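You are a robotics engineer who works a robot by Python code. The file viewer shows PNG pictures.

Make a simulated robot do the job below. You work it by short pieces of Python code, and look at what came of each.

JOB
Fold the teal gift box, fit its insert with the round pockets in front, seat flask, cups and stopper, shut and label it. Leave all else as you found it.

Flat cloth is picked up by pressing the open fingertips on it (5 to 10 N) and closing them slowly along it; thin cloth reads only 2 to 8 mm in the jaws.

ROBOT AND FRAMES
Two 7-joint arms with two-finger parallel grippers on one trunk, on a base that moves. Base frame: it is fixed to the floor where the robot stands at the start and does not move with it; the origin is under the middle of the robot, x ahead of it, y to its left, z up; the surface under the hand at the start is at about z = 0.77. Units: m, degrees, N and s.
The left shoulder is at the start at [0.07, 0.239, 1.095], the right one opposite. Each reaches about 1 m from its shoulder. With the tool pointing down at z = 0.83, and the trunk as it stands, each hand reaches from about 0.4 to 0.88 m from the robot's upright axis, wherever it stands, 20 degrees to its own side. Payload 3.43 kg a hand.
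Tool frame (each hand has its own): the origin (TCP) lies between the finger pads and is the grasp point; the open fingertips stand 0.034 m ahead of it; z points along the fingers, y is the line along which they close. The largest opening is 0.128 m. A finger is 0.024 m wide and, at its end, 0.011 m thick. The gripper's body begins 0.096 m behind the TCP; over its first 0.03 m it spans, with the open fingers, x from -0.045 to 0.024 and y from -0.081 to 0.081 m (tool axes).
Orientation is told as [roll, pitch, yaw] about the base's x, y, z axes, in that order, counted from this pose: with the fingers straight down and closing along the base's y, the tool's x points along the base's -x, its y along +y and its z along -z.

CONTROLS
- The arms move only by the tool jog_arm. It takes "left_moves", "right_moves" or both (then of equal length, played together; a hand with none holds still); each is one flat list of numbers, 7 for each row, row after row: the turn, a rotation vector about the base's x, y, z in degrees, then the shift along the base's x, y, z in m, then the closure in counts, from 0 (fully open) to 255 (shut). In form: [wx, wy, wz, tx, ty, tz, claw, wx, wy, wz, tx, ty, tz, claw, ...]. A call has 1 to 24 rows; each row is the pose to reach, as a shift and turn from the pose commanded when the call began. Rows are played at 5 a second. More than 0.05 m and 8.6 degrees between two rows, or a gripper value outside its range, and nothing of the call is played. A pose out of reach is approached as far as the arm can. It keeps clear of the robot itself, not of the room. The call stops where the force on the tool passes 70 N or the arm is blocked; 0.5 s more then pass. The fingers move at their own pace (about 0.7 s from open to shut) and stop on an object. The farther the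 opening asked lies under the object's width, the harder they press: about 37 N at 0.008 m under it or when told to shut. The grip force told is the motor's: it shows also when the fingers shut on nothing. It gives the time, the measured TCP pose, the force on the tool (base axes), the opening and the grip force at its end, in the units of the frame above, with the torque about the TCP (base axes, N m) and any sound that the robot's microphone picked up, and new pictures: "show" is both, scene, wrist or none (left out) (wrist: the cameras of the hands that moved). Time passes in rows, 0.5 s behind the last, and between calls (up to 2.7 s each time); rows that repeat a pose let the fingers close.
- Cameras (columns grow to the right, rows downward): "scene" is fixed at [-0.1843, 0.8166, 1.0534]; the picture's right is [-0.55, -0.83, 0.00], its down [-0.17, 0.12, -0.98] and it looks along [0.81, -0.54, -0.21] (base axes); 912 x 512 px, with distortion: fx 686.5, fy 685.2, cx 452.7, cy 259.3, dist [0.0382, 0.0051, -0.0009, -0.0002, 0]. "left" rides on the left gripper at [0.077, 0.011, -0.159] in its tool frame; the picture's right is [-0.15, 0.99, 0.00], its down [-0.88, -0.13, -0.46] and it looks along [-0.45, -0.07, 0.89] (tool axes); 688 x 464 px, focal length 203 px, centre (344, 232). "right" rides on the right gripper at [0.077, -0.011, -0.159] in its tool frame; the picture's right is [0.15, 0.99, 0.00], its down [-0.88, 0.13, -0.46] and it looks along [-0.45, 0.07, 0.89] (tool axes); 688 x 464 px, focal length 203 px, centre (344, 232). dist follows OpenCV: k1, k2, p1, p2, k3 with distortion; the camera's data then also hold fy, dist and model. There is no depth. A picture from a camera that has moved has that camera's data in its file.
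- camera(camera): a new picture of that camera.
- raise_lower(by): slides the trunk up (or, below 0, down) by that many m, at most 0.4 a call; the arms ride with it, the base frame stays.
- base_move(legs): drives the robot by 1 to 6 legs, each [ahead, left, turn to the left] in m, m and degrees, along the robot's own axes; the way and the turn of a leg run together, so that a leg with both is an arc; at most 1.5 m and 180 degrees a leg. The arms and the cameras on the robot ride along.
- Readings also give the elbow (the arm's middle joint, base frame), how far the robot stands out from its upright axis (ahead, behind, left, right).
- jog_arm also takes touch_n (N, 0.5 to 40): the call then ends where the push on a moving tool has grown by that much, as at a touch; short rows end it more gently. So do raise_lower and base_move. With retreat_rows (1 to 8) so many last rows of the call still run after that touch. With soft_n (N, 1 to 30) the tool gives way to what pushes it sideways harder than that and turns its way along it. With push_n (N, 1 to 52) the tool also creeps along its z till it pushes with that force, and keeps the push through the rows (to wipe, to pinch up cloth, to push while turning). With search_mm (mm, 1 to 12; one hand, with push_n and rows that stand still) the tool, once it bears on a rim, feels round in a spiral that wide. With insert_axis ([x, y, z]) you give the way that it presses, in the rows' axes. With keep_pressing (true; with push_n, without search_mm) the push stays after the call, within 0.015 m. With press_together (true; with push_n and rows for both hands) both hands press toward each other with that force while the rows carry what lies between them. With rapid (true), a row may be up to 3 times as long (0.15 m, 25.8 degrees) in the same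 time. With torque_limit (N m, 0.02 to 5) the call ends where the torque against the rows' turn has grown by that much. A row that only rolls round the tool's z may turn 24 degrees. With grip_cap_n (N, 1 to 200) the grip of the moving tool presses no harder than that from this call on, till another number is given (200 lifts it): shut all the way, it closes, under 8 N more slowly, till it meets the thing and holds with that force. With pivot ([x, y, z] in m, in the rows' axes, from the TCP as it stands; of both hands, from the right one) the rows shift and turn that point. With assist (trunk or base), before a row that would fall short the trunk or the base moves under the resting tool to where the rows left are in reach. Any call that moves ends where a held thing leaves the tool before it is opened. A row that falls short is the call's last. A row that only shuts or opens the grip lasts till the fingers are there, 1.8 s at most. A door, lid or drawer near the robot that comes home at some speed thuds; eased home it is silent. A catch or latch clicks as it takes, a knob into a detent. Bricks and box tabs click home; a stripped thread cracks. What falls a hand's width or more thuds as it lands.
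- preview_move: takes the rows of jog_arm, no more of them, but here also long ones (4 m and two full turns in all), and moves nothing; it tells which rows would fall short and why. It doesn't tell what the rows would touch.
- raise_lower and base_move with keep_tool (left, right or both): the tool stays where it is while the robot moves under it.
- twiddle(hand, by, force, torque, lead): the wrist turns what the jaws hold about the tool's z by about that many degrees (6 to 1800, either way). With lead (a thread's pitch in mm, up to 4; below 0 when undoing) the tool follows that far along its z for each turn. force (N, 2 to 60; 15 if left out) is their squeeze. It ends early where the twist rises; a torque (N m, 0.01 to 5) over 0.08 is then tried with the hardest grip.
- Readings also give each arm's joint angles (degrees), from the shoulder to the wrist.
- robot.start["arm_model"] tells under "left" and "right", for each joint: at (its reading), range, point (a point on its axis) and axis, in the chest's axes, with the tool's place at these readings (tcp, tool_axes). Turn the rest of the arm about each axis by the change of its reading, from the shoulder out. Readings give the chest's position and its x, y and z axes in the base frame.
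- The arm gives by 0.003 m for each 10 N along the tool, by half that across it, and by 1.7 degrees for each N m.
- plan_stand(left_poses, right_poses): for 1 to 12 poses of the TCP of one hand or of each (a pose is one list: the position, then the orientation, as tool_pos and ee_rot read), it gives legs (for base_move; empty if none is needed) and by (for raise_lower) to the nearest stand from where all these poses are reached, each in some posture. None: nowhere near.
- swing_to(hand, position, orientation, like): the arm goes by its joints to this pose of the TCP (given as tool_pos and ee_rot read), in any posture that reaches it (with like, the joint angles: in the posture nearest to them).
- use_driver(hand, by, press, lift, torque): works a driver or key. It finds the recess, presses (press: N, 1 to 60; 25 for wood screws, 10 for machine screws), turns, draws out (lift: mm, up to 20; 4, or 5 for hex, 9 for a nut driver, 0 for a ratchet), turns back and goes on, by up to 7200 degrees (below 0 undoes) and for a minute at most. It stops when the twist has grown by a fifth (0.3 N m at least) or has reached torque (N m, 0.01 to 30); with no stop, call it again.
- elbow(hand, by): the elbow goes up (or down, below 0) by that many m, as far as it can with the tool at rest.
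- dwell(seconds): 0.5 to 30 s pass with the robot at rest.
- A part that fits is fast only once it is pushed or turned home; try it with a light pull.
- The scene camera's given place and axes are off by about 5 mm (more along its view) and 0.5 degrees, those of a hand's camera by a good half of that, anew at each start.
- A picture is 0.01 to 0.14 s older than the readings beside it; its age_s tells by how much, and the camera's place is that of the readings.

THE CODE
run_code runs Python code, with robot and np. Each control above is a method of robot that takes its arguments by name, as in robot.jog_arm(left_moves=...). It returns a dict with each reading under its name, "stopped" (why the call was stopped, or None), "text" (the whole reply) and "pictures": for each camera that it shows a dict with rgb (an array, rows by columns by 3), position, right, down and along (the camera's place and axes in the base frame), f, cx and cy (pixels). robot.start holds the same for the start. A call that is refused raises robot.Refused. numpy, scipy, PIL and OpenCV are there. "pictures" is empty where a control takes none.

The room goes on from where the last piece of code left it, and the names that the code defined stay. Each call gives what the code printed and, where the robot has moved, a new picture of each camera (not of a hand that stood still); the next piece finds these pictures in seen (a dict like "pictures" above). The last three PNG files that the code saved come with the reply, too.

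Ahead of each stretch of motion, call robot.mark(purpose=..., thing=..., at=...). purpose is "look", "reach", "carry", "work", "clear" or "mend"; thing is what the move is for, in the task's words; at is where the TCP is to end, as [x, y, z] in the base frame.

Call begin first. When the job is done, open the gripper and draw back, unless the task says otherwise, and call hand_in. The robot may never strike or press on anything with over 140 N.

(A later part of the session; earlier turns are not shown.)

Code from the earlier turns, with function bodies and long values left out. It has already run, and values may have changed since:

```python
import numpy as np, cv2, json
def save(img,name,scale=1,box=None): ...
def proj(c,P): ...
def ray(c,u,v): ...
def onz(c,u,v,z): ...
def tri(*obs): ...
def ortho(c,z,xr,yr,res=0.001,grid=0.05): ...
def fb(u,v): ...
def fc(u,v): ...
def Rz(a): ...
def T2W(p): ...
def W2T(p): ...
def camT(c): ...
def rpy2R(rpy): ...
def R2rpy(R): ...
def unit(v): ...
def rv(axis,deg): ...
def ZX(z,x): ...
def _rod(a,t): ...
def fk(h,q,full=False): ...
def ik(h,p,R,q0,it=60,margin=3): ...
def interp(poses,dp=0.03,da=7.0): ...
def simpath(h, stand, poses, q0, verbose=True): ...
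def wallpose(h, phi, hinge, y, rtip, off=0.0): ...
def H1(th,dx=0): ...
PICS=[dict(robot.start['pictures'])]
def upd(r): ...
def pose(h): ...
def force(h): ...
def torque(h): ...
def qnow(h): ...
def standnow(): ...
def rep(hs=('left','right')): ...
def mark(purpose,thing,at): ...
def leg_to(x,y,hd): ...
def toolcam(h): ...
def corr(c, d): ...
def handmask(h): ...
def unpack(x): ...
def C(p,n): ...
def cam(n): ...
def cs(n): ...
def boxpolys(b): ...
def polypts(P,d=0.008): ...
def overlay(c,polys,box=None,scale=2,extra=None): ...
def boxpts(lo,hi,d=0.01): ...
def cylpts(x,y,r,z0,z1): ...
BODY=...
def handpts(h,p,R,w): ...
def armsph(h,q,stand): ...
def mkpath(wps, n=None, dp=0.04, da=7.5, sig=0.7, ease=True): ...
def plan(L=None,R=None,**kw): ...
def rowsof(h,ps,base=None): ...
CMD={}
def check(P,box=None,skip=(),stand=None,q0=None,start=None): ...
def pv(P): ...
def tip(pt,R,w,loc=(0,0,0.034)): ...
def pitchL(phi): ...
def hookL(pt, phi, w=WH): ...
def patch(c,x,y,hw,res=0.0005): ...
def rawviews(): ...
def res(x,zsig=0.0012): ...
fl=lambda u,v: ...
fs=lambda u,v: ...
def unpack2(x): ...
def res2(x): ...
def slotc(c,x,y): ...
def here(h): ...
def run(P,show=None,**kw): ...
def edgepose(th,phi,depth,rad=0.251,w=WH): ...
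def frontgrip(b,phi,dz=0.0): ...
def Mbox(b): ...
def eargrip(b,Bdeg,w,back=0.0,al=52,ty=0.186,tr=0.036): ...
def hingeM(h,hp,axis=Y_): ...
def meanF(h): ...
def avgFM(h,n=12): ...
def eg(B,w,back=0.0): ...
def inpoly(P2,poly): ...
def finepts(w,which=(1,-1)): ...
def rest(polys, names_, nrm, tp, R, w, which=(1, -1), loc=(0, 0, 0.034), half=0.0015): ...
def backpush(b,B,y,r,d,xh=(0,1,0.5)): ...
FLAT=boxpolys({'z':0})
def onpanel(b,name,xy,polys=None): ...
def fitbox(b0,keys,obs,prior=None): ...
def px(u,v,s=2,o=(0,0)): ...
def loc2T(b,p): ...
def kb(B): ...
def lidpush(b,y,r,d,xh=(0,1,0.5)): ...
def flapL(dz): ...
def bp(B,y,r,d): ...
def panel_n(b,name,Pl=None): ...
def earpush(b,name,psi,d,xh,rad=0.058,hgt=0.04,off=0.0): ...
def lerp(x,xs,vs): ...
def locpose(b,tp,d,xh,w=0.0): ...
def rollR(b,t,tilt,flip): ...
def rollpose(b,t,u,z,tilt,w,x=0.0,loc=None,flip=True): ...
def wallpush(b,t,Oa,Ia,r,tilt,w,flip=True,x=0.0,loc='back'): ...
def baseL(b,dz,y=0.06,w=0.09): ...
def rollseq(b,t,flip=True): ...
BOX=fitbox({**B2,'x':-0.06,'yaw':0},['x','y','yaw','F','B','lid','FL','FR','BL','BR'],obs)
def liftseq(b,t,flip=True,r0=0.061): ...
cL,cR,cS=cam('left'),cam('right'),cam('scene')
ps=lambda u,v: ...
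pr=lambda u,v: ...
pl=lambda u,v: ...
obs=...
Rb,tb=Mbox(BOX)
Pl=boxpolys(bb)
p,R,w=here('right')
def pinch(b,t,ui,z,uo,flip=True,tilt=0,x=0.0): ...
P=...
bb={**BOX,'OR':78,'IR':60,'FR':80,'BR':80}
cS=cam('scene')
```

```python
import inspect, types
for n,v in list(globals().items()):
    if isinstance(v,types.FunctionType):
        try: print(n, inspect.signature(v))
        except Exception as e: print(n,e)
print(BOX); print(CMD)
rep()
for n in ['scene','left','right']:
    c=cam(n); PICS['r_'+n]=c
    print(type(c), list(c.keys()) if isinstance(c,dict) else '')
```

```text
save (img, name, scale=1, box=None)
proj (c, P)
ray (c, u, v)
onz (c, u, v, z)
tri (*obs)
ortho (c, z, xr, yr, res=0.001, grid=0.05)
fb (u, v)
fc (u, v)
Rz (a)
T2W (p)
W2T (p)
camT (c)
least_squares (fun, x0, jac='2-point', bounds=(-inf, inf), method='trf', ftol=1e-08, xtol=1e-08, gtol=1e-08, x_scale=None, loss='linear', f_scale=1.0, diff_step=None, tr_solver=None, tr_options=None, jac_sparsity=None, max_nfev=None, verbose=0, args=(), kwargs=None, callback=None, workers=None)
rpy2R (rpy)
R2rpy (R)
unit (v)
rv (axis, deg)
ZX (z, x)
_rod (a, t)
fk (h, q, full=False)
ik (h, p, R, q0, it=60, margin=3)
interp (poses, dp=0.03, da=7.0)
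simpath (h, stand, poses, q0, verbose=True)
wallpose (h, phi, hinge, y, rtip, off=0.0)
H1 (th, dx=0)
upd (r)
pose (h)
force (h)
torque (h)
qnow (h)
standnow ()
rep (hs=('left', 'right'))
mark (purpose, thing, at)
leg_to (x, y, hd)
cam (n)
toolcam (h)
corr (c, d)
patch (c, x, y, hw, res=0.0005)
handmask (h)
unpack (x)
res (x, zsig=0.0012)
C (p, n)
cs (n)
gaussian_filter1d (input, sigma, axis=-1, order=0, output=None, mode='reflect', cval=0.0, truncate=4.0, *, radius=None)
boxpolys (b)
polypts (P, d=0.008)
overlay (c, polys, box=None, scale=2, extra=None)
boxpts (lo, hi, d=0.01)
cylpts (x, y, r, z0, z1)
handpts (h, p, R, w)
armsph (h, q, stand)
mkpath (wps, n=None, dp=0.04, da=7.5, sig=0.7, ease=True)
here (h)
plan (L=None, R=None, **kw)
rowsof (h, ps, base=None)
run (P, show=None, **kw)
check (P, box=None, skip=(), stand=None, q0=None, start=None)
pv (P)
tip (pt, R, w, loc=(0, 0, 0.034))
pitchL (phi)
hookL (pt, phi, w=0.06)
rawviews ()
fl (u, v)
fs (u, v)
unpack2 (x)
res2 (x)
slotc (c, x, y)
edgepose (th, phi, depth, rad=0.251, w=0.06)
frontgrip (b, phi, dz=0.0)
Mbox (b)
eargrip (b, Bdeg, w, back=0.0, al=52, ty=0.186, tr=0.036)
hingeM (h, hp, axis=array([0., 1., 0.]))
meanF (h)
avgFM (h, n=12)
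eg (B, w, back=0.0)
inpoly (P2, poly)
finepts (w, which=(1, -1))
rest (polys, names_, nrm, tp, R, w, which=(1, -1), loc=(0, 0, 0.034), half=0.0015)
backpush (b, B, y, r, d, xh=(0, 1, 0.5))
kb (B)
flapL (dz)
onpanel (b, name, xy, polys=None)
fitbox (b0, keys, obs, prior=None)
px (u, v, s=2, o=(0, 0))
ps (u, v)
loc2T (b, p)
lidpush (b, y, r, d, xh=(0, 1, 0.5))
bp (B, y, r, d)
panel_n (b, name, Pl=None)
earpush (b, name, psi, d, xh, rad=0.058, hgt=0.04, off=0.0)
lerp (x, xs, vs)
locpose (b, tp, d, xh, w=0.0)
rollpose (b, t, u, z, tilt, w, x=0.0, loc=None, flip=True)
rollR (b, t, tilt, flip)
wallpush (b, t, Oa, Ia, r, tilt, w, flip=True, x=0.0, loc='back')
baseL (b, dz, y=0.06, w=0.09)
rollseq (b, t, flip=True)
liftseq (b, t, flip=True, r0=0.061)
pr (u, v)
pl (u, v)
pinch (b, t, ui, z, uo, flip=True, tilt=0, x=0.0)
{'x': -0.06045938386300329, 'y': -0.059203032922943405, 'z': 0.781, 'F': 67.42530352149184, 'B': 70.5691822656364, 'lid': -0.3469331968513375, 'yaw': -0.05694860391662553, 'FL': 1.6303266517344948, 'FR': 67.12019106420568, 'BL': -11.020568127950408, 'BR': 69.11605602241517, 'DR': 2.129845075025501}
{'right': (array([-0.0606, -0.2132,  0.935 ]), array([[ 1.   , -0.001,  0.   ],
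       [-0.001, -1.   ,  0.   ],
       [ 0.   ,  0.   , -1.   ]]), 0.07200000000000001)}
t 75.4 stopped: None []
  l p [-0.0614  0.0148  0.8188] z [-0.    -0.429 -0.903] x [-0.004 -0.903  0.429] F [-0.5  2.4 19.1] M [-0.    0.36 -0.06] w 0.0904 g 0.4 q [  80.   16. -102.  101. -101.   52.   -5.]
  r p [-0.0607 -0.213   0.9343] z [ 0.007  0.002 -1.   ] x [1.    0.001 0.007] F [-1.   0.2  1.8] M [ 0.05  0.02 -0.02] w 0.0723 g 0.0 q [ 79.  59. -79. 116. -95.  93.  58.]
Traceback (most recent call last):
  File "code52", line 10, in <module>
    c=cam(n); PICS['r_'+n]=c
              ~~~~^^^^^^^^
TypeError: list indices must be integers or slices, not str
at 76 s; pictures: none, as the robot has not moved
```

```python
CS={n:cam(n) for n in ['scene','left','right']}
print(CS['scene'].keys())
save(CS['scene']['rgb'],'s.png',2)
save(CS['left']['rgb'],'l.png',2)
save(CS['right']['rgb'],'r.png',2)
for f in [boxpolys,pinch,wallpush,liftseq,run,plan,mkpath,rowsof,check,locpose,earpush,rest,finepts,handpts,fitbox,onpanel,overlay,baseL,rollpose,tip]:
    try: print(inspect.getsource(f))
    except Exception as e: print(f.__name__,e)
```

```text
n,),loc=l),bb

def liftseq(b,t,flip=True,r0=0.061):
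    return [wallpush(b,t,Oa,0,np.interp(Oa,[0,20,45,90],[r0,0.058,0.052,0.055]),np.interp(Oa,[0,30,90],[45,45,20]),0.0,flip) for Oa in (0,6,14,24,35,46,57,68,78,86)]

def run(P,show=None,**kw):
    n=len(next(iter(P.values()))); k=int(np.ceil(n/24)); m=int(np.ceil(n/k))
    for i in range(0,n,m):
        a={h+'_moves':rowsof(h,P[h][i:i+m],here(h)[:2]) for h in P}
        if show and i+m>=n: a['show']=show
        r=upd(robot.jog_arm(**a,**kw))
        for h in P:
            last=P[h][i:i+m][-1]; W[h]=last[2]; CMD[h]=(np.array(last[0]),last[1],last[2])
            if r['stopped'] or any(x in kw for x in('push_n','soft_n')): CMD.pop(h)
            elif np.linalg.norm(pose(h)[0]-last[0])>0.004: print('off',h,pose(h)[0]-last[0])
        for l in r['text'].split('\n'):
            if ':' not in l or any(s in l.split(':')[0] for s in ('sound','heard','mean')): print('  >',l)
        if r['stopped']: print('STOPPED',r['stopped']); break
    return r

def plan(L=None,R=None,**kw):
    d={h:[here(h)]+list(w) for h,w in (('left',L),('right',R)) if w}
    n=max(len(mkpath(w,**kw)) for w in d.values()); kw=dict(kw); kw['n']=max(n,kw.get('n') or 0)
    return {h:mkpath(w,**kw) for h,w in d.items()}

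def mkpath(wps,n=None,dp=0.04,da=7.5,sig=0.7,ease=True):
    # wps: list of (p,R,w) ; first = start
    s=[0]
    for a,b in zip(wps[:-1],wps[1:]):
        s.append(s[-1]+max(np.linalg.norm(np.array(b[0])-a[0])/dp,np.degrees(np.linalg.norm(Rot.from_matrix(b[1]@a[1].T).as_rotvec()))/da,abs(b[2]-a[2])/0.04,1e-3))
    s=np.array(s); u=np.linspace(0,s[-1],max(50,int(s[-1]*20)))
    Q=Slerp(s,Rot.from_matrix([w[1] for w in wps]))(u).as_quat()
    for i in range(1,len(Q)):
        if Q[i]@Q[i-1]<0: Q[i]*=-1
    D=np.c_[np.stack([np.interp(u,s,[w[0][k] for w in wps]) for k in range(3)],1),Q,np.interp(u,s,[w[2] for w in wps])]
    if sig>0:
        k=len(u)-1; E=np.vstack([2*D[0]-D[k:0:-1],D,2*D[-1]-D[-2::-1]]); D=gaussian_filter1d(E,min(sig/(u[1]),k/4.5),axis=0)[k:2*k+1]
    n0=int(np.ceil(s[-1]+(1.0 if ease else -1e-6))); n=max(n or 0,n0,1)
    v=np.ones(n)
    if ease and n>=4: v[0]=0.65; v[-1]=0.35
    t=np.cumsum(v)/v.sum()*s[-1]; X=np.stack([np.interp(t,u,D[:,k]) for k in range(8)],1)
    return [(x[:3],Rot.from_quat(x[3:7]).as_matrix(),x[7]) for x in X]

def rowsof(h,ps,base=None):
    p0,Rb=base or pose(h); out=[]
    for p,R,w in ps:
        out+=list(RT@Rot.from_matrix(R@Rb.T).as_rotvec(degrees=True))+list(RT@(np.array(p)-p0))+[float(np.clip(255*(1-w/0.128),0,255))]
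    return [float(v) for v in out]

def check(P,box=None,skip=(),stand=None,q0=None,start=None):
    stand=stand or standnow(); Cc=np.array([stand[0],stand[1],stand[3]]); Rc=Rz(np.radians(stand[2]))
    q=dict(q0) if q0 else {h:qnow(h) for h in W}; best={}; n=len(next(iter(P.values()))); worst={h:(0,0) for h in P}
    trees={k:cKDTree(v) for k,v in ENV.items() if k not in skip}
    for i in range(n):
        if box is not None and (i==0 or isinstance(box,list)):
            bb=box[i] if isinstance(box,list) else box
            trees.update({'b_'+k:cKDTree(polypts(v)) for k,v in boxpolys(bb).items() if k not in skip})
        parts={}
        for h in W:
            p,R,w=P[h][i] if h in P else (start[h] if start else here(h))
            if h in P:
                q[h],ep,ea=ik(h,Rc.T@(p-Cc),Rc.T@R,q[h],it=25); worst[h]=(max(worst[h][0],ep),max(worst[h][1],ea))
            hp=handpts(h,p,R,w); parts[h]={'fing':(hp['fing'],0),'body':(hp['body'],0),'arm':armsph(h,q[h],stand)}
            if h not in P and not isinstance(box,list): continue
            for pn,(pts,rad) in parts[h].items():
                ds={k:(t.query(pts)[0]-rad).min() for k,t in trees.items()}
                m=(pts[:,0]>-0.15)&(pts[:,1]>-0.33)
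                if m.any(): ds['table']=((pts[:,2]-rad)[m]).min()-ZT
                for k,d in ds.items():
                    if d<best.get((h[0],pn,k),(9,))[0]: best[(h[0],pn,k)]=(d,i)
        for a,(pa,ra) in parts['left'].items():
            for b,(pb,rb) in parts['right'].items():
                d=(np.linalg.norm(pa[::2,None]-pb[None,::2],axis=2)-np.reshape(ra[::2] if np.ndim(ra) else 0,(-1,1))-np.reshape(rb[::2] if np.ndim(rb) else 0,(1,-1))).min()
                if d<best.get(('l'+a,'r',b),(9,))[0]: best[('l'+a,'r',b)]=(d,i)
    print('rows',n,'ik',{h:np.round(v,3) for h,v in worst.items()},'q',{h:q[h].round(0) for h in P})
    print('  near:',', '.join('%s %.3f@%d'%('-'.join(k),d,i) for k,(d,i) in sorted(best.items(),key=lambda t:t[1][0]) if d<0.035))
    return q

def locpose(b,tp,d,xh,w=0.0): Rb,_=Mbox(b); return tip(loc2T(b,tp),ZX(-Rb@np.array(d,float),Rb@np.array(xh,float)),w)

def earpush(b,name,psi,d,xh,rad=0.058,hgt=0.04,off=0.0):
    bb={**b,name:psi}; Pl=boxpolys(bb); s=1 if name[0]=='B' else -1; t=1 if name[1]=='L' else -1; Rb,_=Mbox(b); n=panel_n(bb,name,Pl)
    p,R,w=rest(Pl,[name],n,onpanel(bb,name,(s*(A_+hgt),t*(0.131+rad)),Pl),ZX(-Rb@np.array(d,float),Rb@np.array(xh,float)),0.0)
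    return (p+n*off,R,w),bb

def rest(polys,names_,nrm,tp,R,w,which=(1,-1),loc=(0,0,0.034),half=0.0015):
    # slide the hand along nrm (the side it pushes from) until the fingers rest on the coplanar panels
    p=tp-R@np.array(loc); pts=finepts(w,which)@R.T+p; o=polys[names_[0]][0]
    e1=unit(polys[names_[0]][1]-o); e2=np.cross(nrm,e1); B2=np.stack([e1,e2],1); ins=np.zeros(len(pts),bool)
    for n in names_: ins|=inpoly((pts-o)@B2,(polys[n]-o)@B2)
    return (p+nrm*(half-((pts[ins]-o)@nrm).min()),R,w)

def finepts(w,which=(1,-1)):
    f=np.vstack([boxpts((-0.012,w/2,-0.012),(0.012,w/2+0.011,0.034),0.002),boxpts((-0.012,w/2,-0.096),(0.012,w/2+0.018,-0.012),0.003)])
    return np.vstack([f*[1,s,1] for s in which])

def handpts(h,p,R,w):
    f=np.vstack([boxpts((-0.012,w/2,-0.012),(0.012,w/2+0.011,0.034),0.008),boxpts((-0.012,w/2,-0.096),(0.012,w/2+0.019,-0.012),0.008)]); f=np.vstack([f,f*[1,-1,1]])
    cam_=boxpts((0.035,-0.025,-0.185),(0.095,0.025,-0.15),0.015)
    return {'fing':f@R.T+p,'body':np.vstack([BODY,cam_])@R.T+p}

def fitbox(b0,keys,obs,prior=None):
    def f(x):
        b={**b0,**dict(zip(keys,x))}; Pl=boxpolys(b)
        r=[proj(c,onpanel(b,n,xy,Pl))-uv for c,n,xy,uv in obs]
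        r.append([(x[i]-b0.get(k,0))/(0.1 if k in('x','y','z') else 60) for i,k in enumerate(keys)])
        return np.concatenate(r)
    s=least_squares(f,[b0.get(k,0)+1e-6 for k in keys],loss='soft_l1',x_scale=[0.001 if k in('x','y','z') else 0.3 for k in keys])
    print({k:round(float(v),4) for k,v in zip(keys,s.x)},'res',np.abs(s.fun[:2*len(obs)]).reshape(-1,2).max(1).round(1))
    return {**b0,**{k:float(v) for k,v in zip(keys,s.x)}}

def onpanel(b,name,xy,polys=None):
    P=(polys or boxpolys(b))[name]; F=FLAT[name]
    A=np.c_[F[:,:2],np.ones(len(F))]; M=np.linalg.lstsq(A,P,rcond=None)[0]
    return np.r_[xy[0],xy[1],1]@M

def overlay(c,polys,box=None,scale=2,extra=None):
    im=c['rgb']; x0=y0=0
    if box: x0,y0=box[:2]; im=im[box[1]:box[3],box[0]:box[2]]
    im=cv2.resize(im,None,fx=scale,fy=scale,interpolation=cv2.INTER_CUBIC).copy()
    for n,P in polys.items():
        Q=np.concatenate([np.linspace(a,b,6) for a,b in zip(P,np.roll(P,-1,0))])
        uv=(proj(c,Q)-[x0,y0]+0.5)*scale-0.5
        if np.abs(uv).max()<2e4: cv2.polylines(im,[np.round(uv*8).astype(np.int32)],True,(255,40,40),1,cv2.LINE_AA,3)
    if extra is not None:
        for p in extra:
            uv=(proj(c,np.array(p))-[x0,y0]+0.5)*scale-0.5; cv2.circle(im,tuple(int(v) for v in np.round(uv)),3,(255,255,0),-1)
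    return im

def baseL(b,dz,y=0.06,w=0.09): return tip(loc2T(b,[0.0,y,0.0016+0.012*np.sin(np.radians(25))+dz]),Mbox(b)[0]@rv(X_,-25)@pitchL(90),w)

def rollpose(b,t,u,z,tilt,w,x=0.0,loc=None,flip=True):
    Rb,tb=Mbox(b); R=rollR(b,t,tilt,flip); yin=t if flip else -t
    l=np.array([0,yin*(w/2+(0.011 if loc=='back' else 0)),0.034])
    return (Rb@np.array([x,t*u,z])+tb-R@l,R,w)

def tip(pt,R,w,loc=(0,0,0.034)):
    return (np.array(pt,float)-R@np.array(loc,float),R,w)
at 76 s; pictures: s.png, l.png, r.png
```

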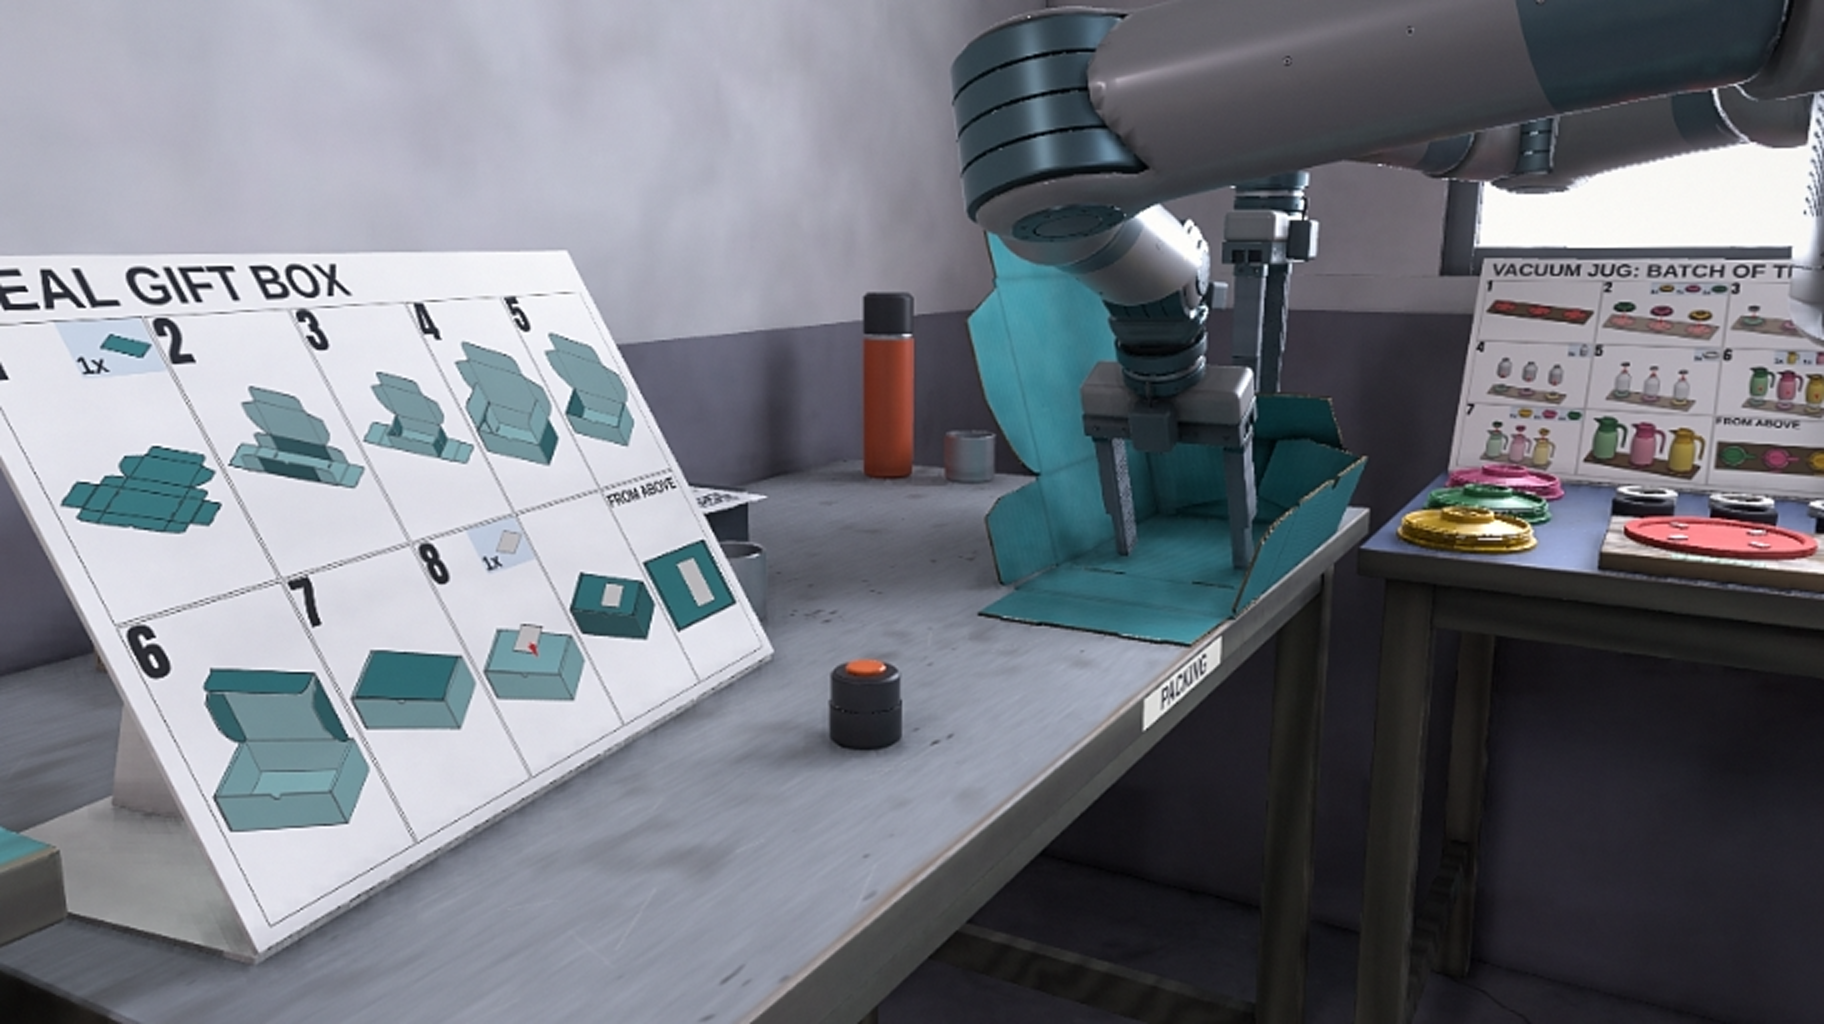

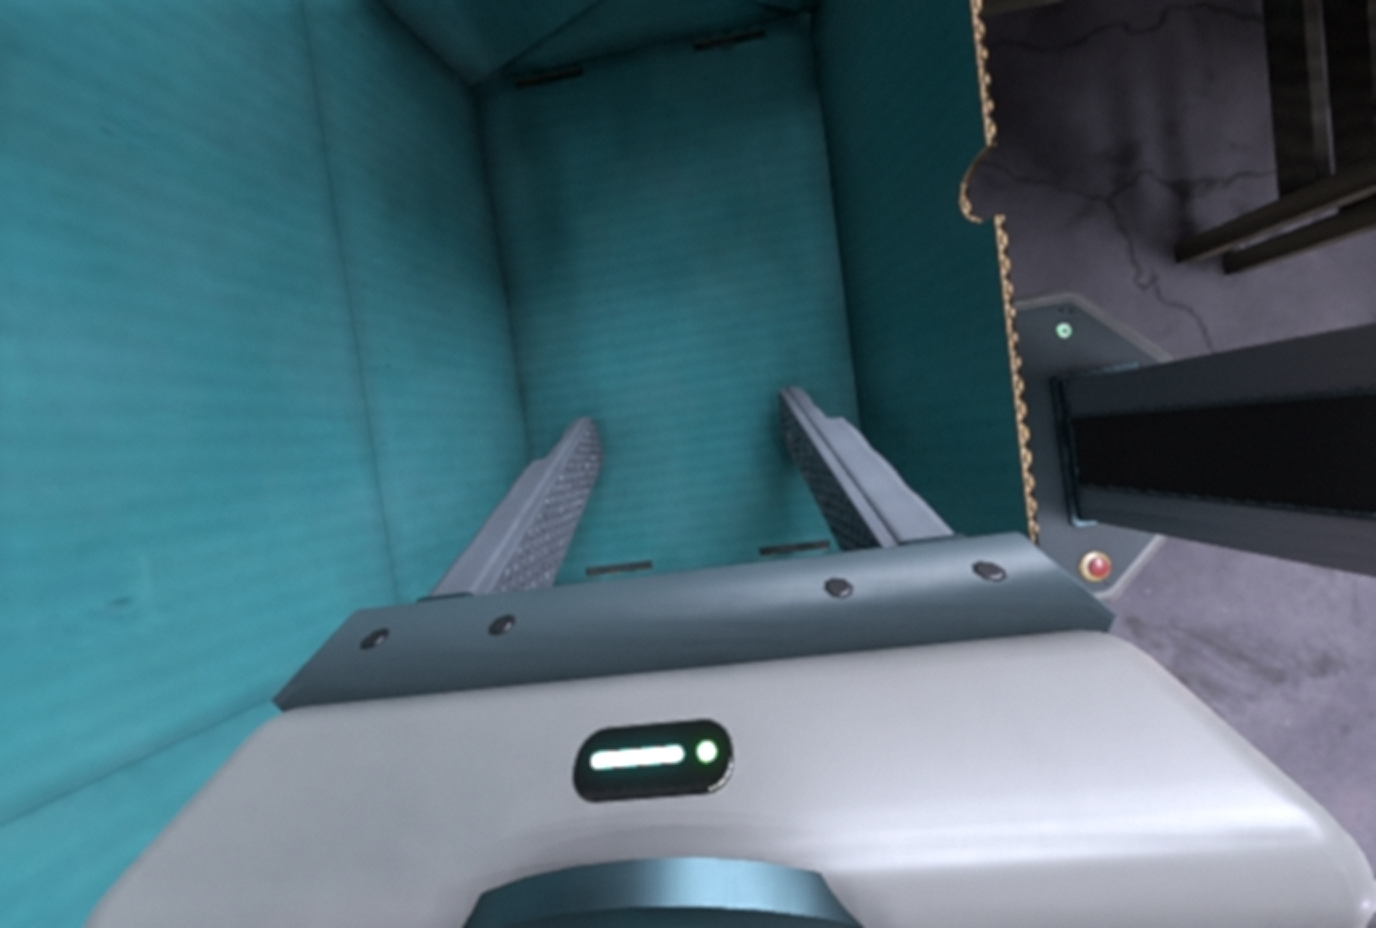

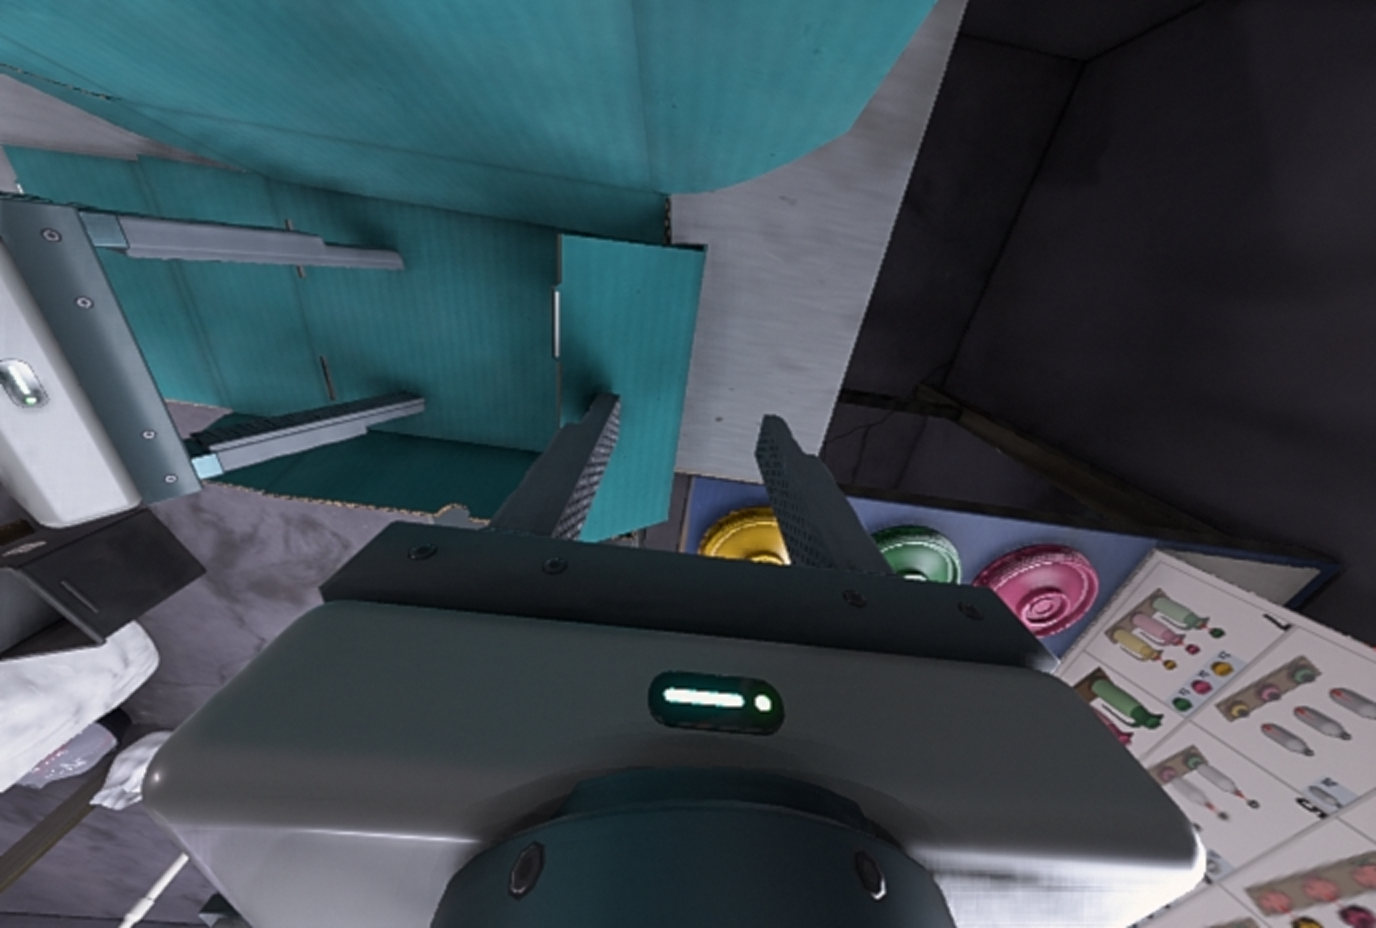

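```python
print({k:np.round(v[:,:2],4).tolist() for k,v in FLAT.items() if k in ('FR','BR','OR','IR','SR','F','B','base','DR','tuck','lid')}); print(list(FLAT))
save(CS['scene']['rgb'],'s.png',6,(560,170,720,330))
```

```text
{'base': [[-0.087, -0.134], [-0.087, 0.134], [0.087, 0.134], [0.087, -0.134]], 'F': [[-0.087, -0.131], [-0.087, 0.131], [-0.1655, 0.131], [-0.1655, -0.131]], 'FR': [[-0.0905, -0.131], [-0.0905, -0.213], [-0.147, -0.213], [-0.159, -0.19], [-0.163, -0.131]], 'B': [[0.087, -0.131], [0.087, 0.131], [0.1655, 0.131], [0.1655, -0.131]], 'BR': [[0.0905, -0.131], [0.0905, -0.213], [0.147, -0.213], [0.159, -0.19], [0.163, -0.131]], 'lid': [[0.1655, -0.123], [0.1655, 0.123], [0.3355, 0.123], [0.3355, -0.123]], 'DR': [[0.1675, -0.123], [0.177, -0.147], [0.205, -0.173], [0.238, -0.191], [0.305, -0.191], [0.329, -0.123]], 'tuck': [[0.3355, -0.123], [0.3355, 0.123], [0.3905, 0.121], [0.4065, 0.103], [0.4065, -0.103], [0.3905, -0.121]], 'OR': [[-0.0875, -0.134], [0.0875, -0.134], [0.0875, -0.213], [-0.0875, -0.213]], 'IR': [[-0.084, -0.219], [0.084, -0.219], [0.0805, -0.2955], [-0.0805, -0.2955]]}
['base', 'F', 'FL', 'FR', 'B', 'BL', 'BR', 'lid', 'DL', 'DR', 'tuck', 'OL', 'IL', 'OR', 'IR']
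at 76 s; pictures: s.png
```

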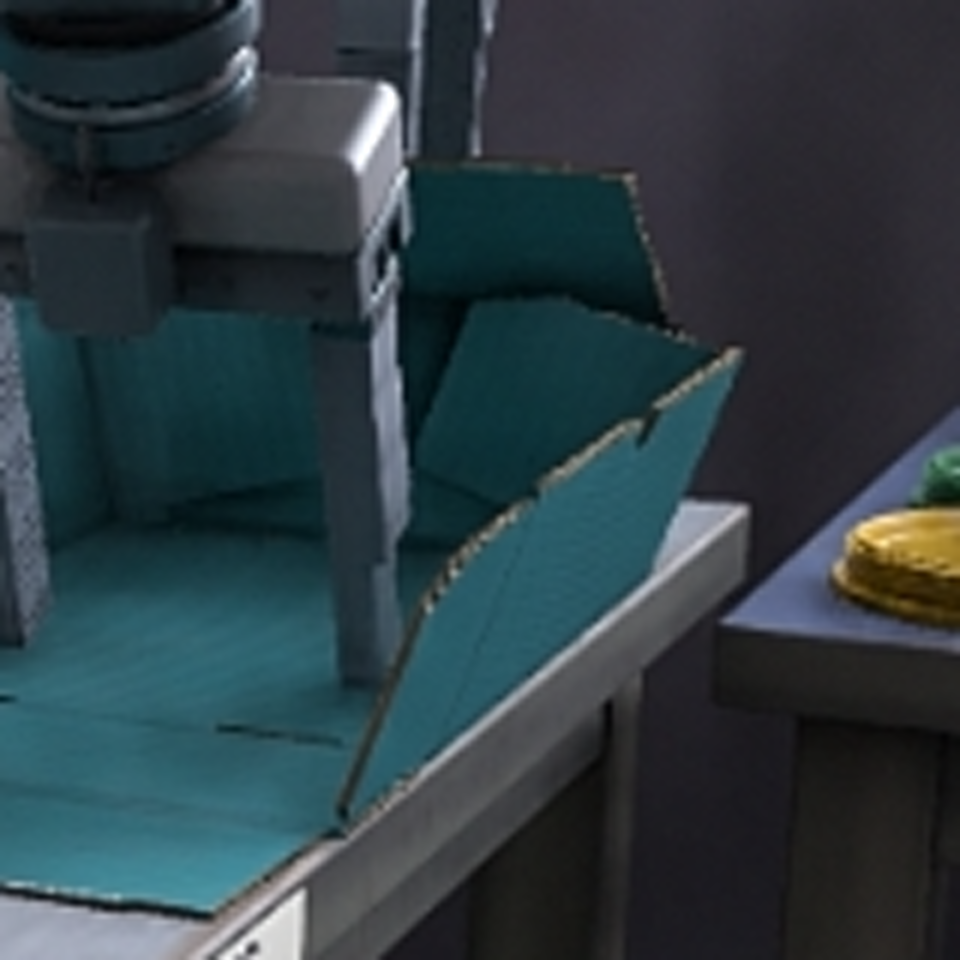

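```python
seq=[wallpush(BOX,-1,O,I,0.056,0,0.072) for O,I in ((78,68),(79,76),(79,84),(80,92),(80,100),(80,108),(80,116))]
for (p,R,w),bb in seq: 
    Rb,tb=Mbox(BOX); l=Rb.T@(p-tb); print(bb['IR'],'ui',round(-l[1]-w/2,4),'z',round(l[2]-0.034,4))
P={'right':[s[0] for s in seq]}
check(P,box=[s[1] for s in seq],skip=('IR',))
mark('work','gift box inner side wall',P['right'][-1][0])
r=run(P,touch_n=9); rep()
CS={n:cam(n) for n in ['scene','left','right']}
save(CS['scene']['rgb'],'s.png',6,(560,170,720,330))
save(CS['left']['rgb'],'l.png',3,(150,0,550,200))
save(CS['right']['rgb'],'r.png',3,(150,50,500,320))
```

```text
68 ui 0.1136 z 0.1164
76 ui 0.1072 z 0.1089
84 ui 0.1039 z 0.1015
92 ui 0.0999 z 0.0929
100 ui 0.0989 z 0.0849
108 ui 0.0987 z 0.0783
116 ui 0.0992 z 0.0717
rows 7 ik {'right': array([0., 0.])} q {'right': array([ 75.,  57., -82., 115., -99.,  89.,  60.])}
  near: l-fing-b_base 0.002@0, l-fing-table 0.004@0, r-fing-b_BR 0.021@6, r-fing-b_FR 0.023@6, r-fing-b_OR 0.023@5, l-fing-b_F 0.030@0, l-fing-b_B 0.032@0
STOPPED stopped in row 4 (right hand): the force on the tool changed by as much as was asked; the commanded pose now lies on the row's line, as far along as the tool got
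t 77.5 stopped: stopped in row 4 (right hand): the force on the tool changed by as much as was asked; the commanded pose now lies on the row's line, as far along as the tool got []
  l p [-0.0614  0.0148  0.8188] z [-0.    -0.429 -0.903] x [-0.004 -0.903  0.429] F [-0.7  1.9 19.8] M [ 0.03  0.39 -0.04] w 0.0904 g 0.2 q [  80.   16. -102.  101. -100.   53.   -5.]
  r p [-0.0594 -0.1987  0.9165] z [ 0.002  0.012 -1.   ] x [1.    0.001 0.002] F [-1.2  0.9  3.3] M [0.17 0.02 0.03] w 0.0723 g 0.2 q [ 79.  58. -81. 116. -96.  91.  59.]
at 78 s; pictures: scene, right, s.png, l.png, r.png
```

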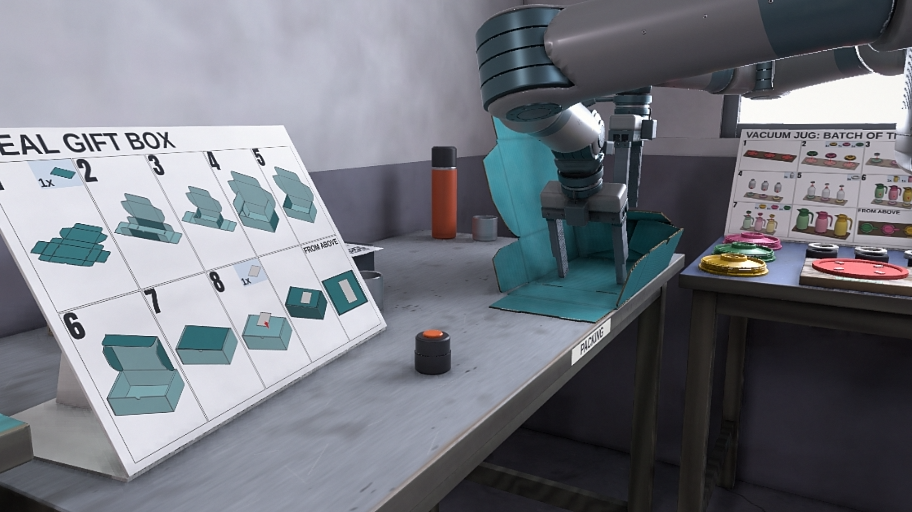

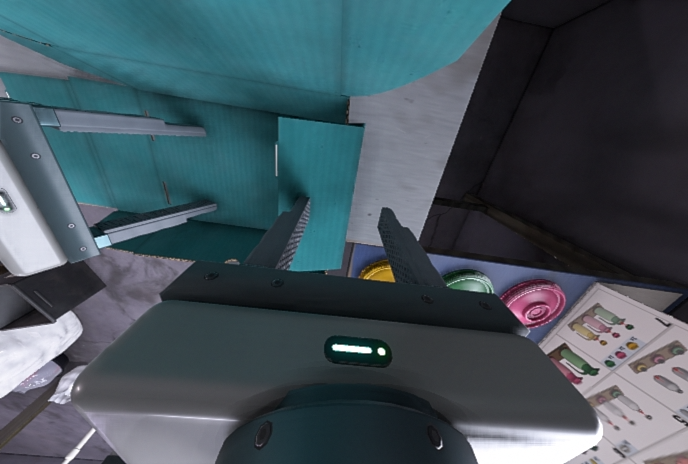

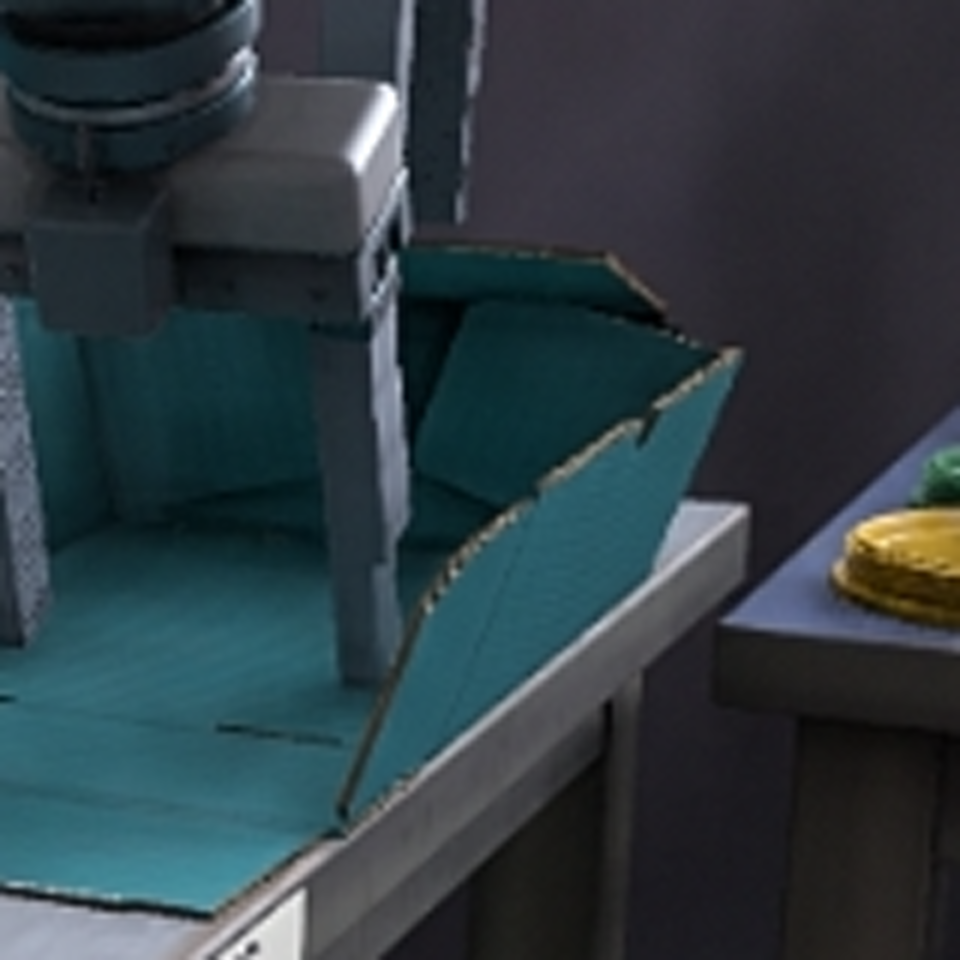

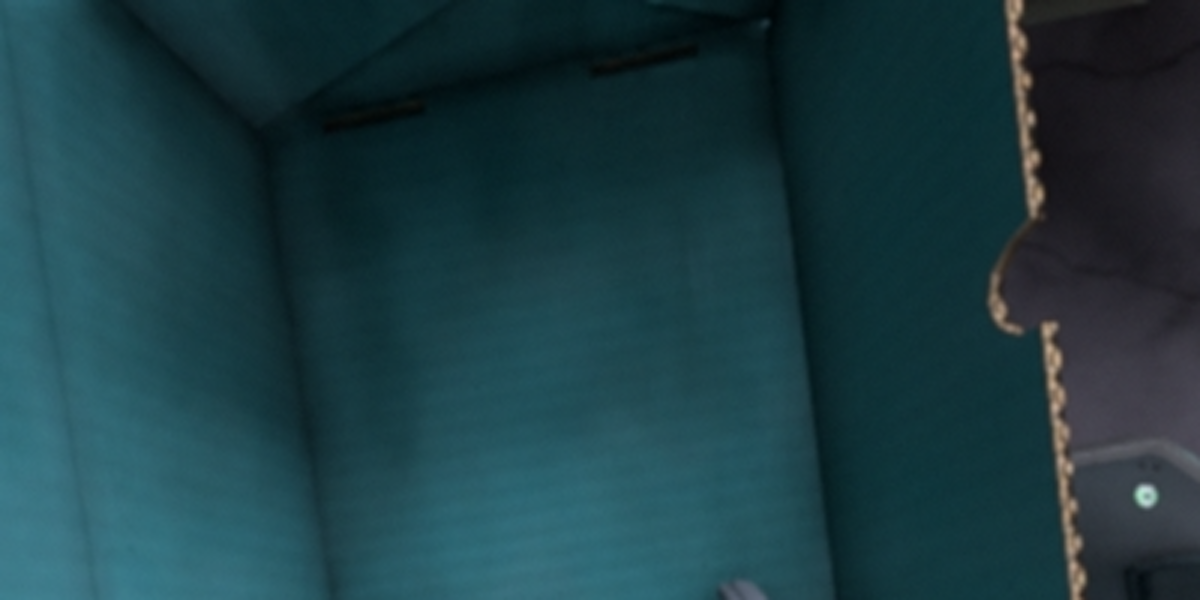

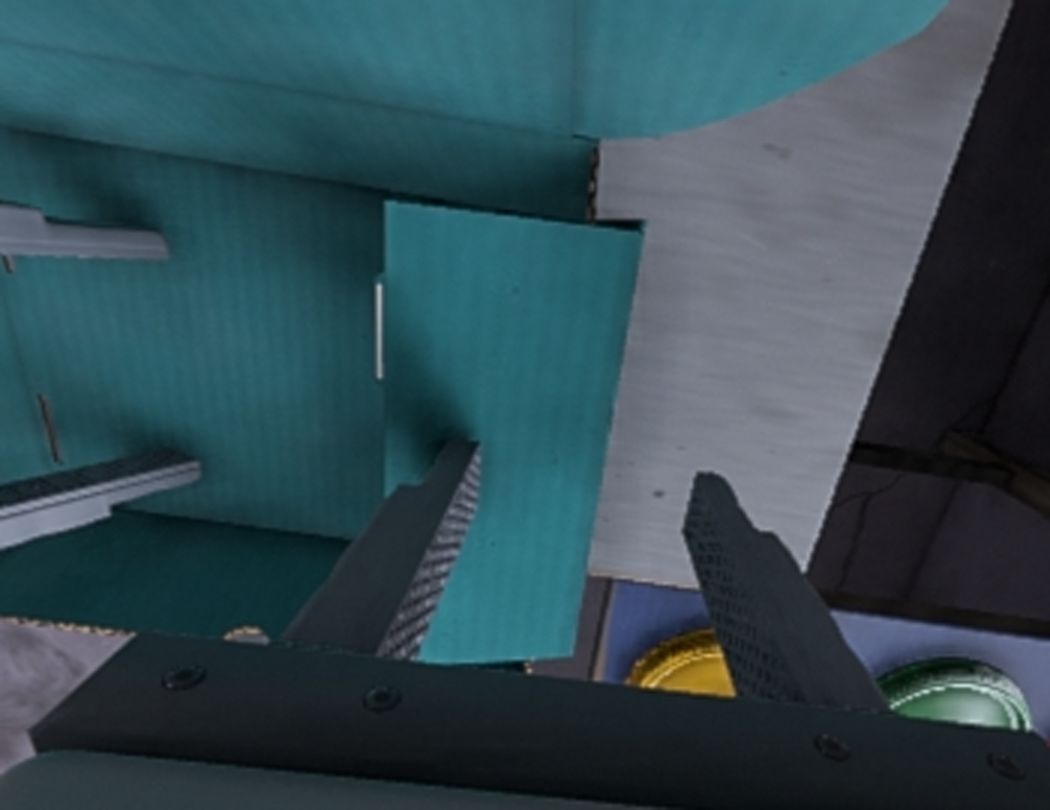

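```python
b={**BOX,'OR':79,'IR':82,'FR':86,'BR':86}
save(overlay(CS['scene'],boxpolys(b),(470,100,710,340),4),'s.png')
save(overlay(CS['right'],boxpolys(b),(0,0,480,320),3),'r.png')
save(overlay(CS['left'],boxpolys(b),None,2),'l.png')
print(BODY.min(0),BODY.max(0))
```

```text
[-0.045 -0.085 -0.175] [ 0.035  0.085 -0.096]
at 78 s; pictures: s.png, r.png, l.png
```

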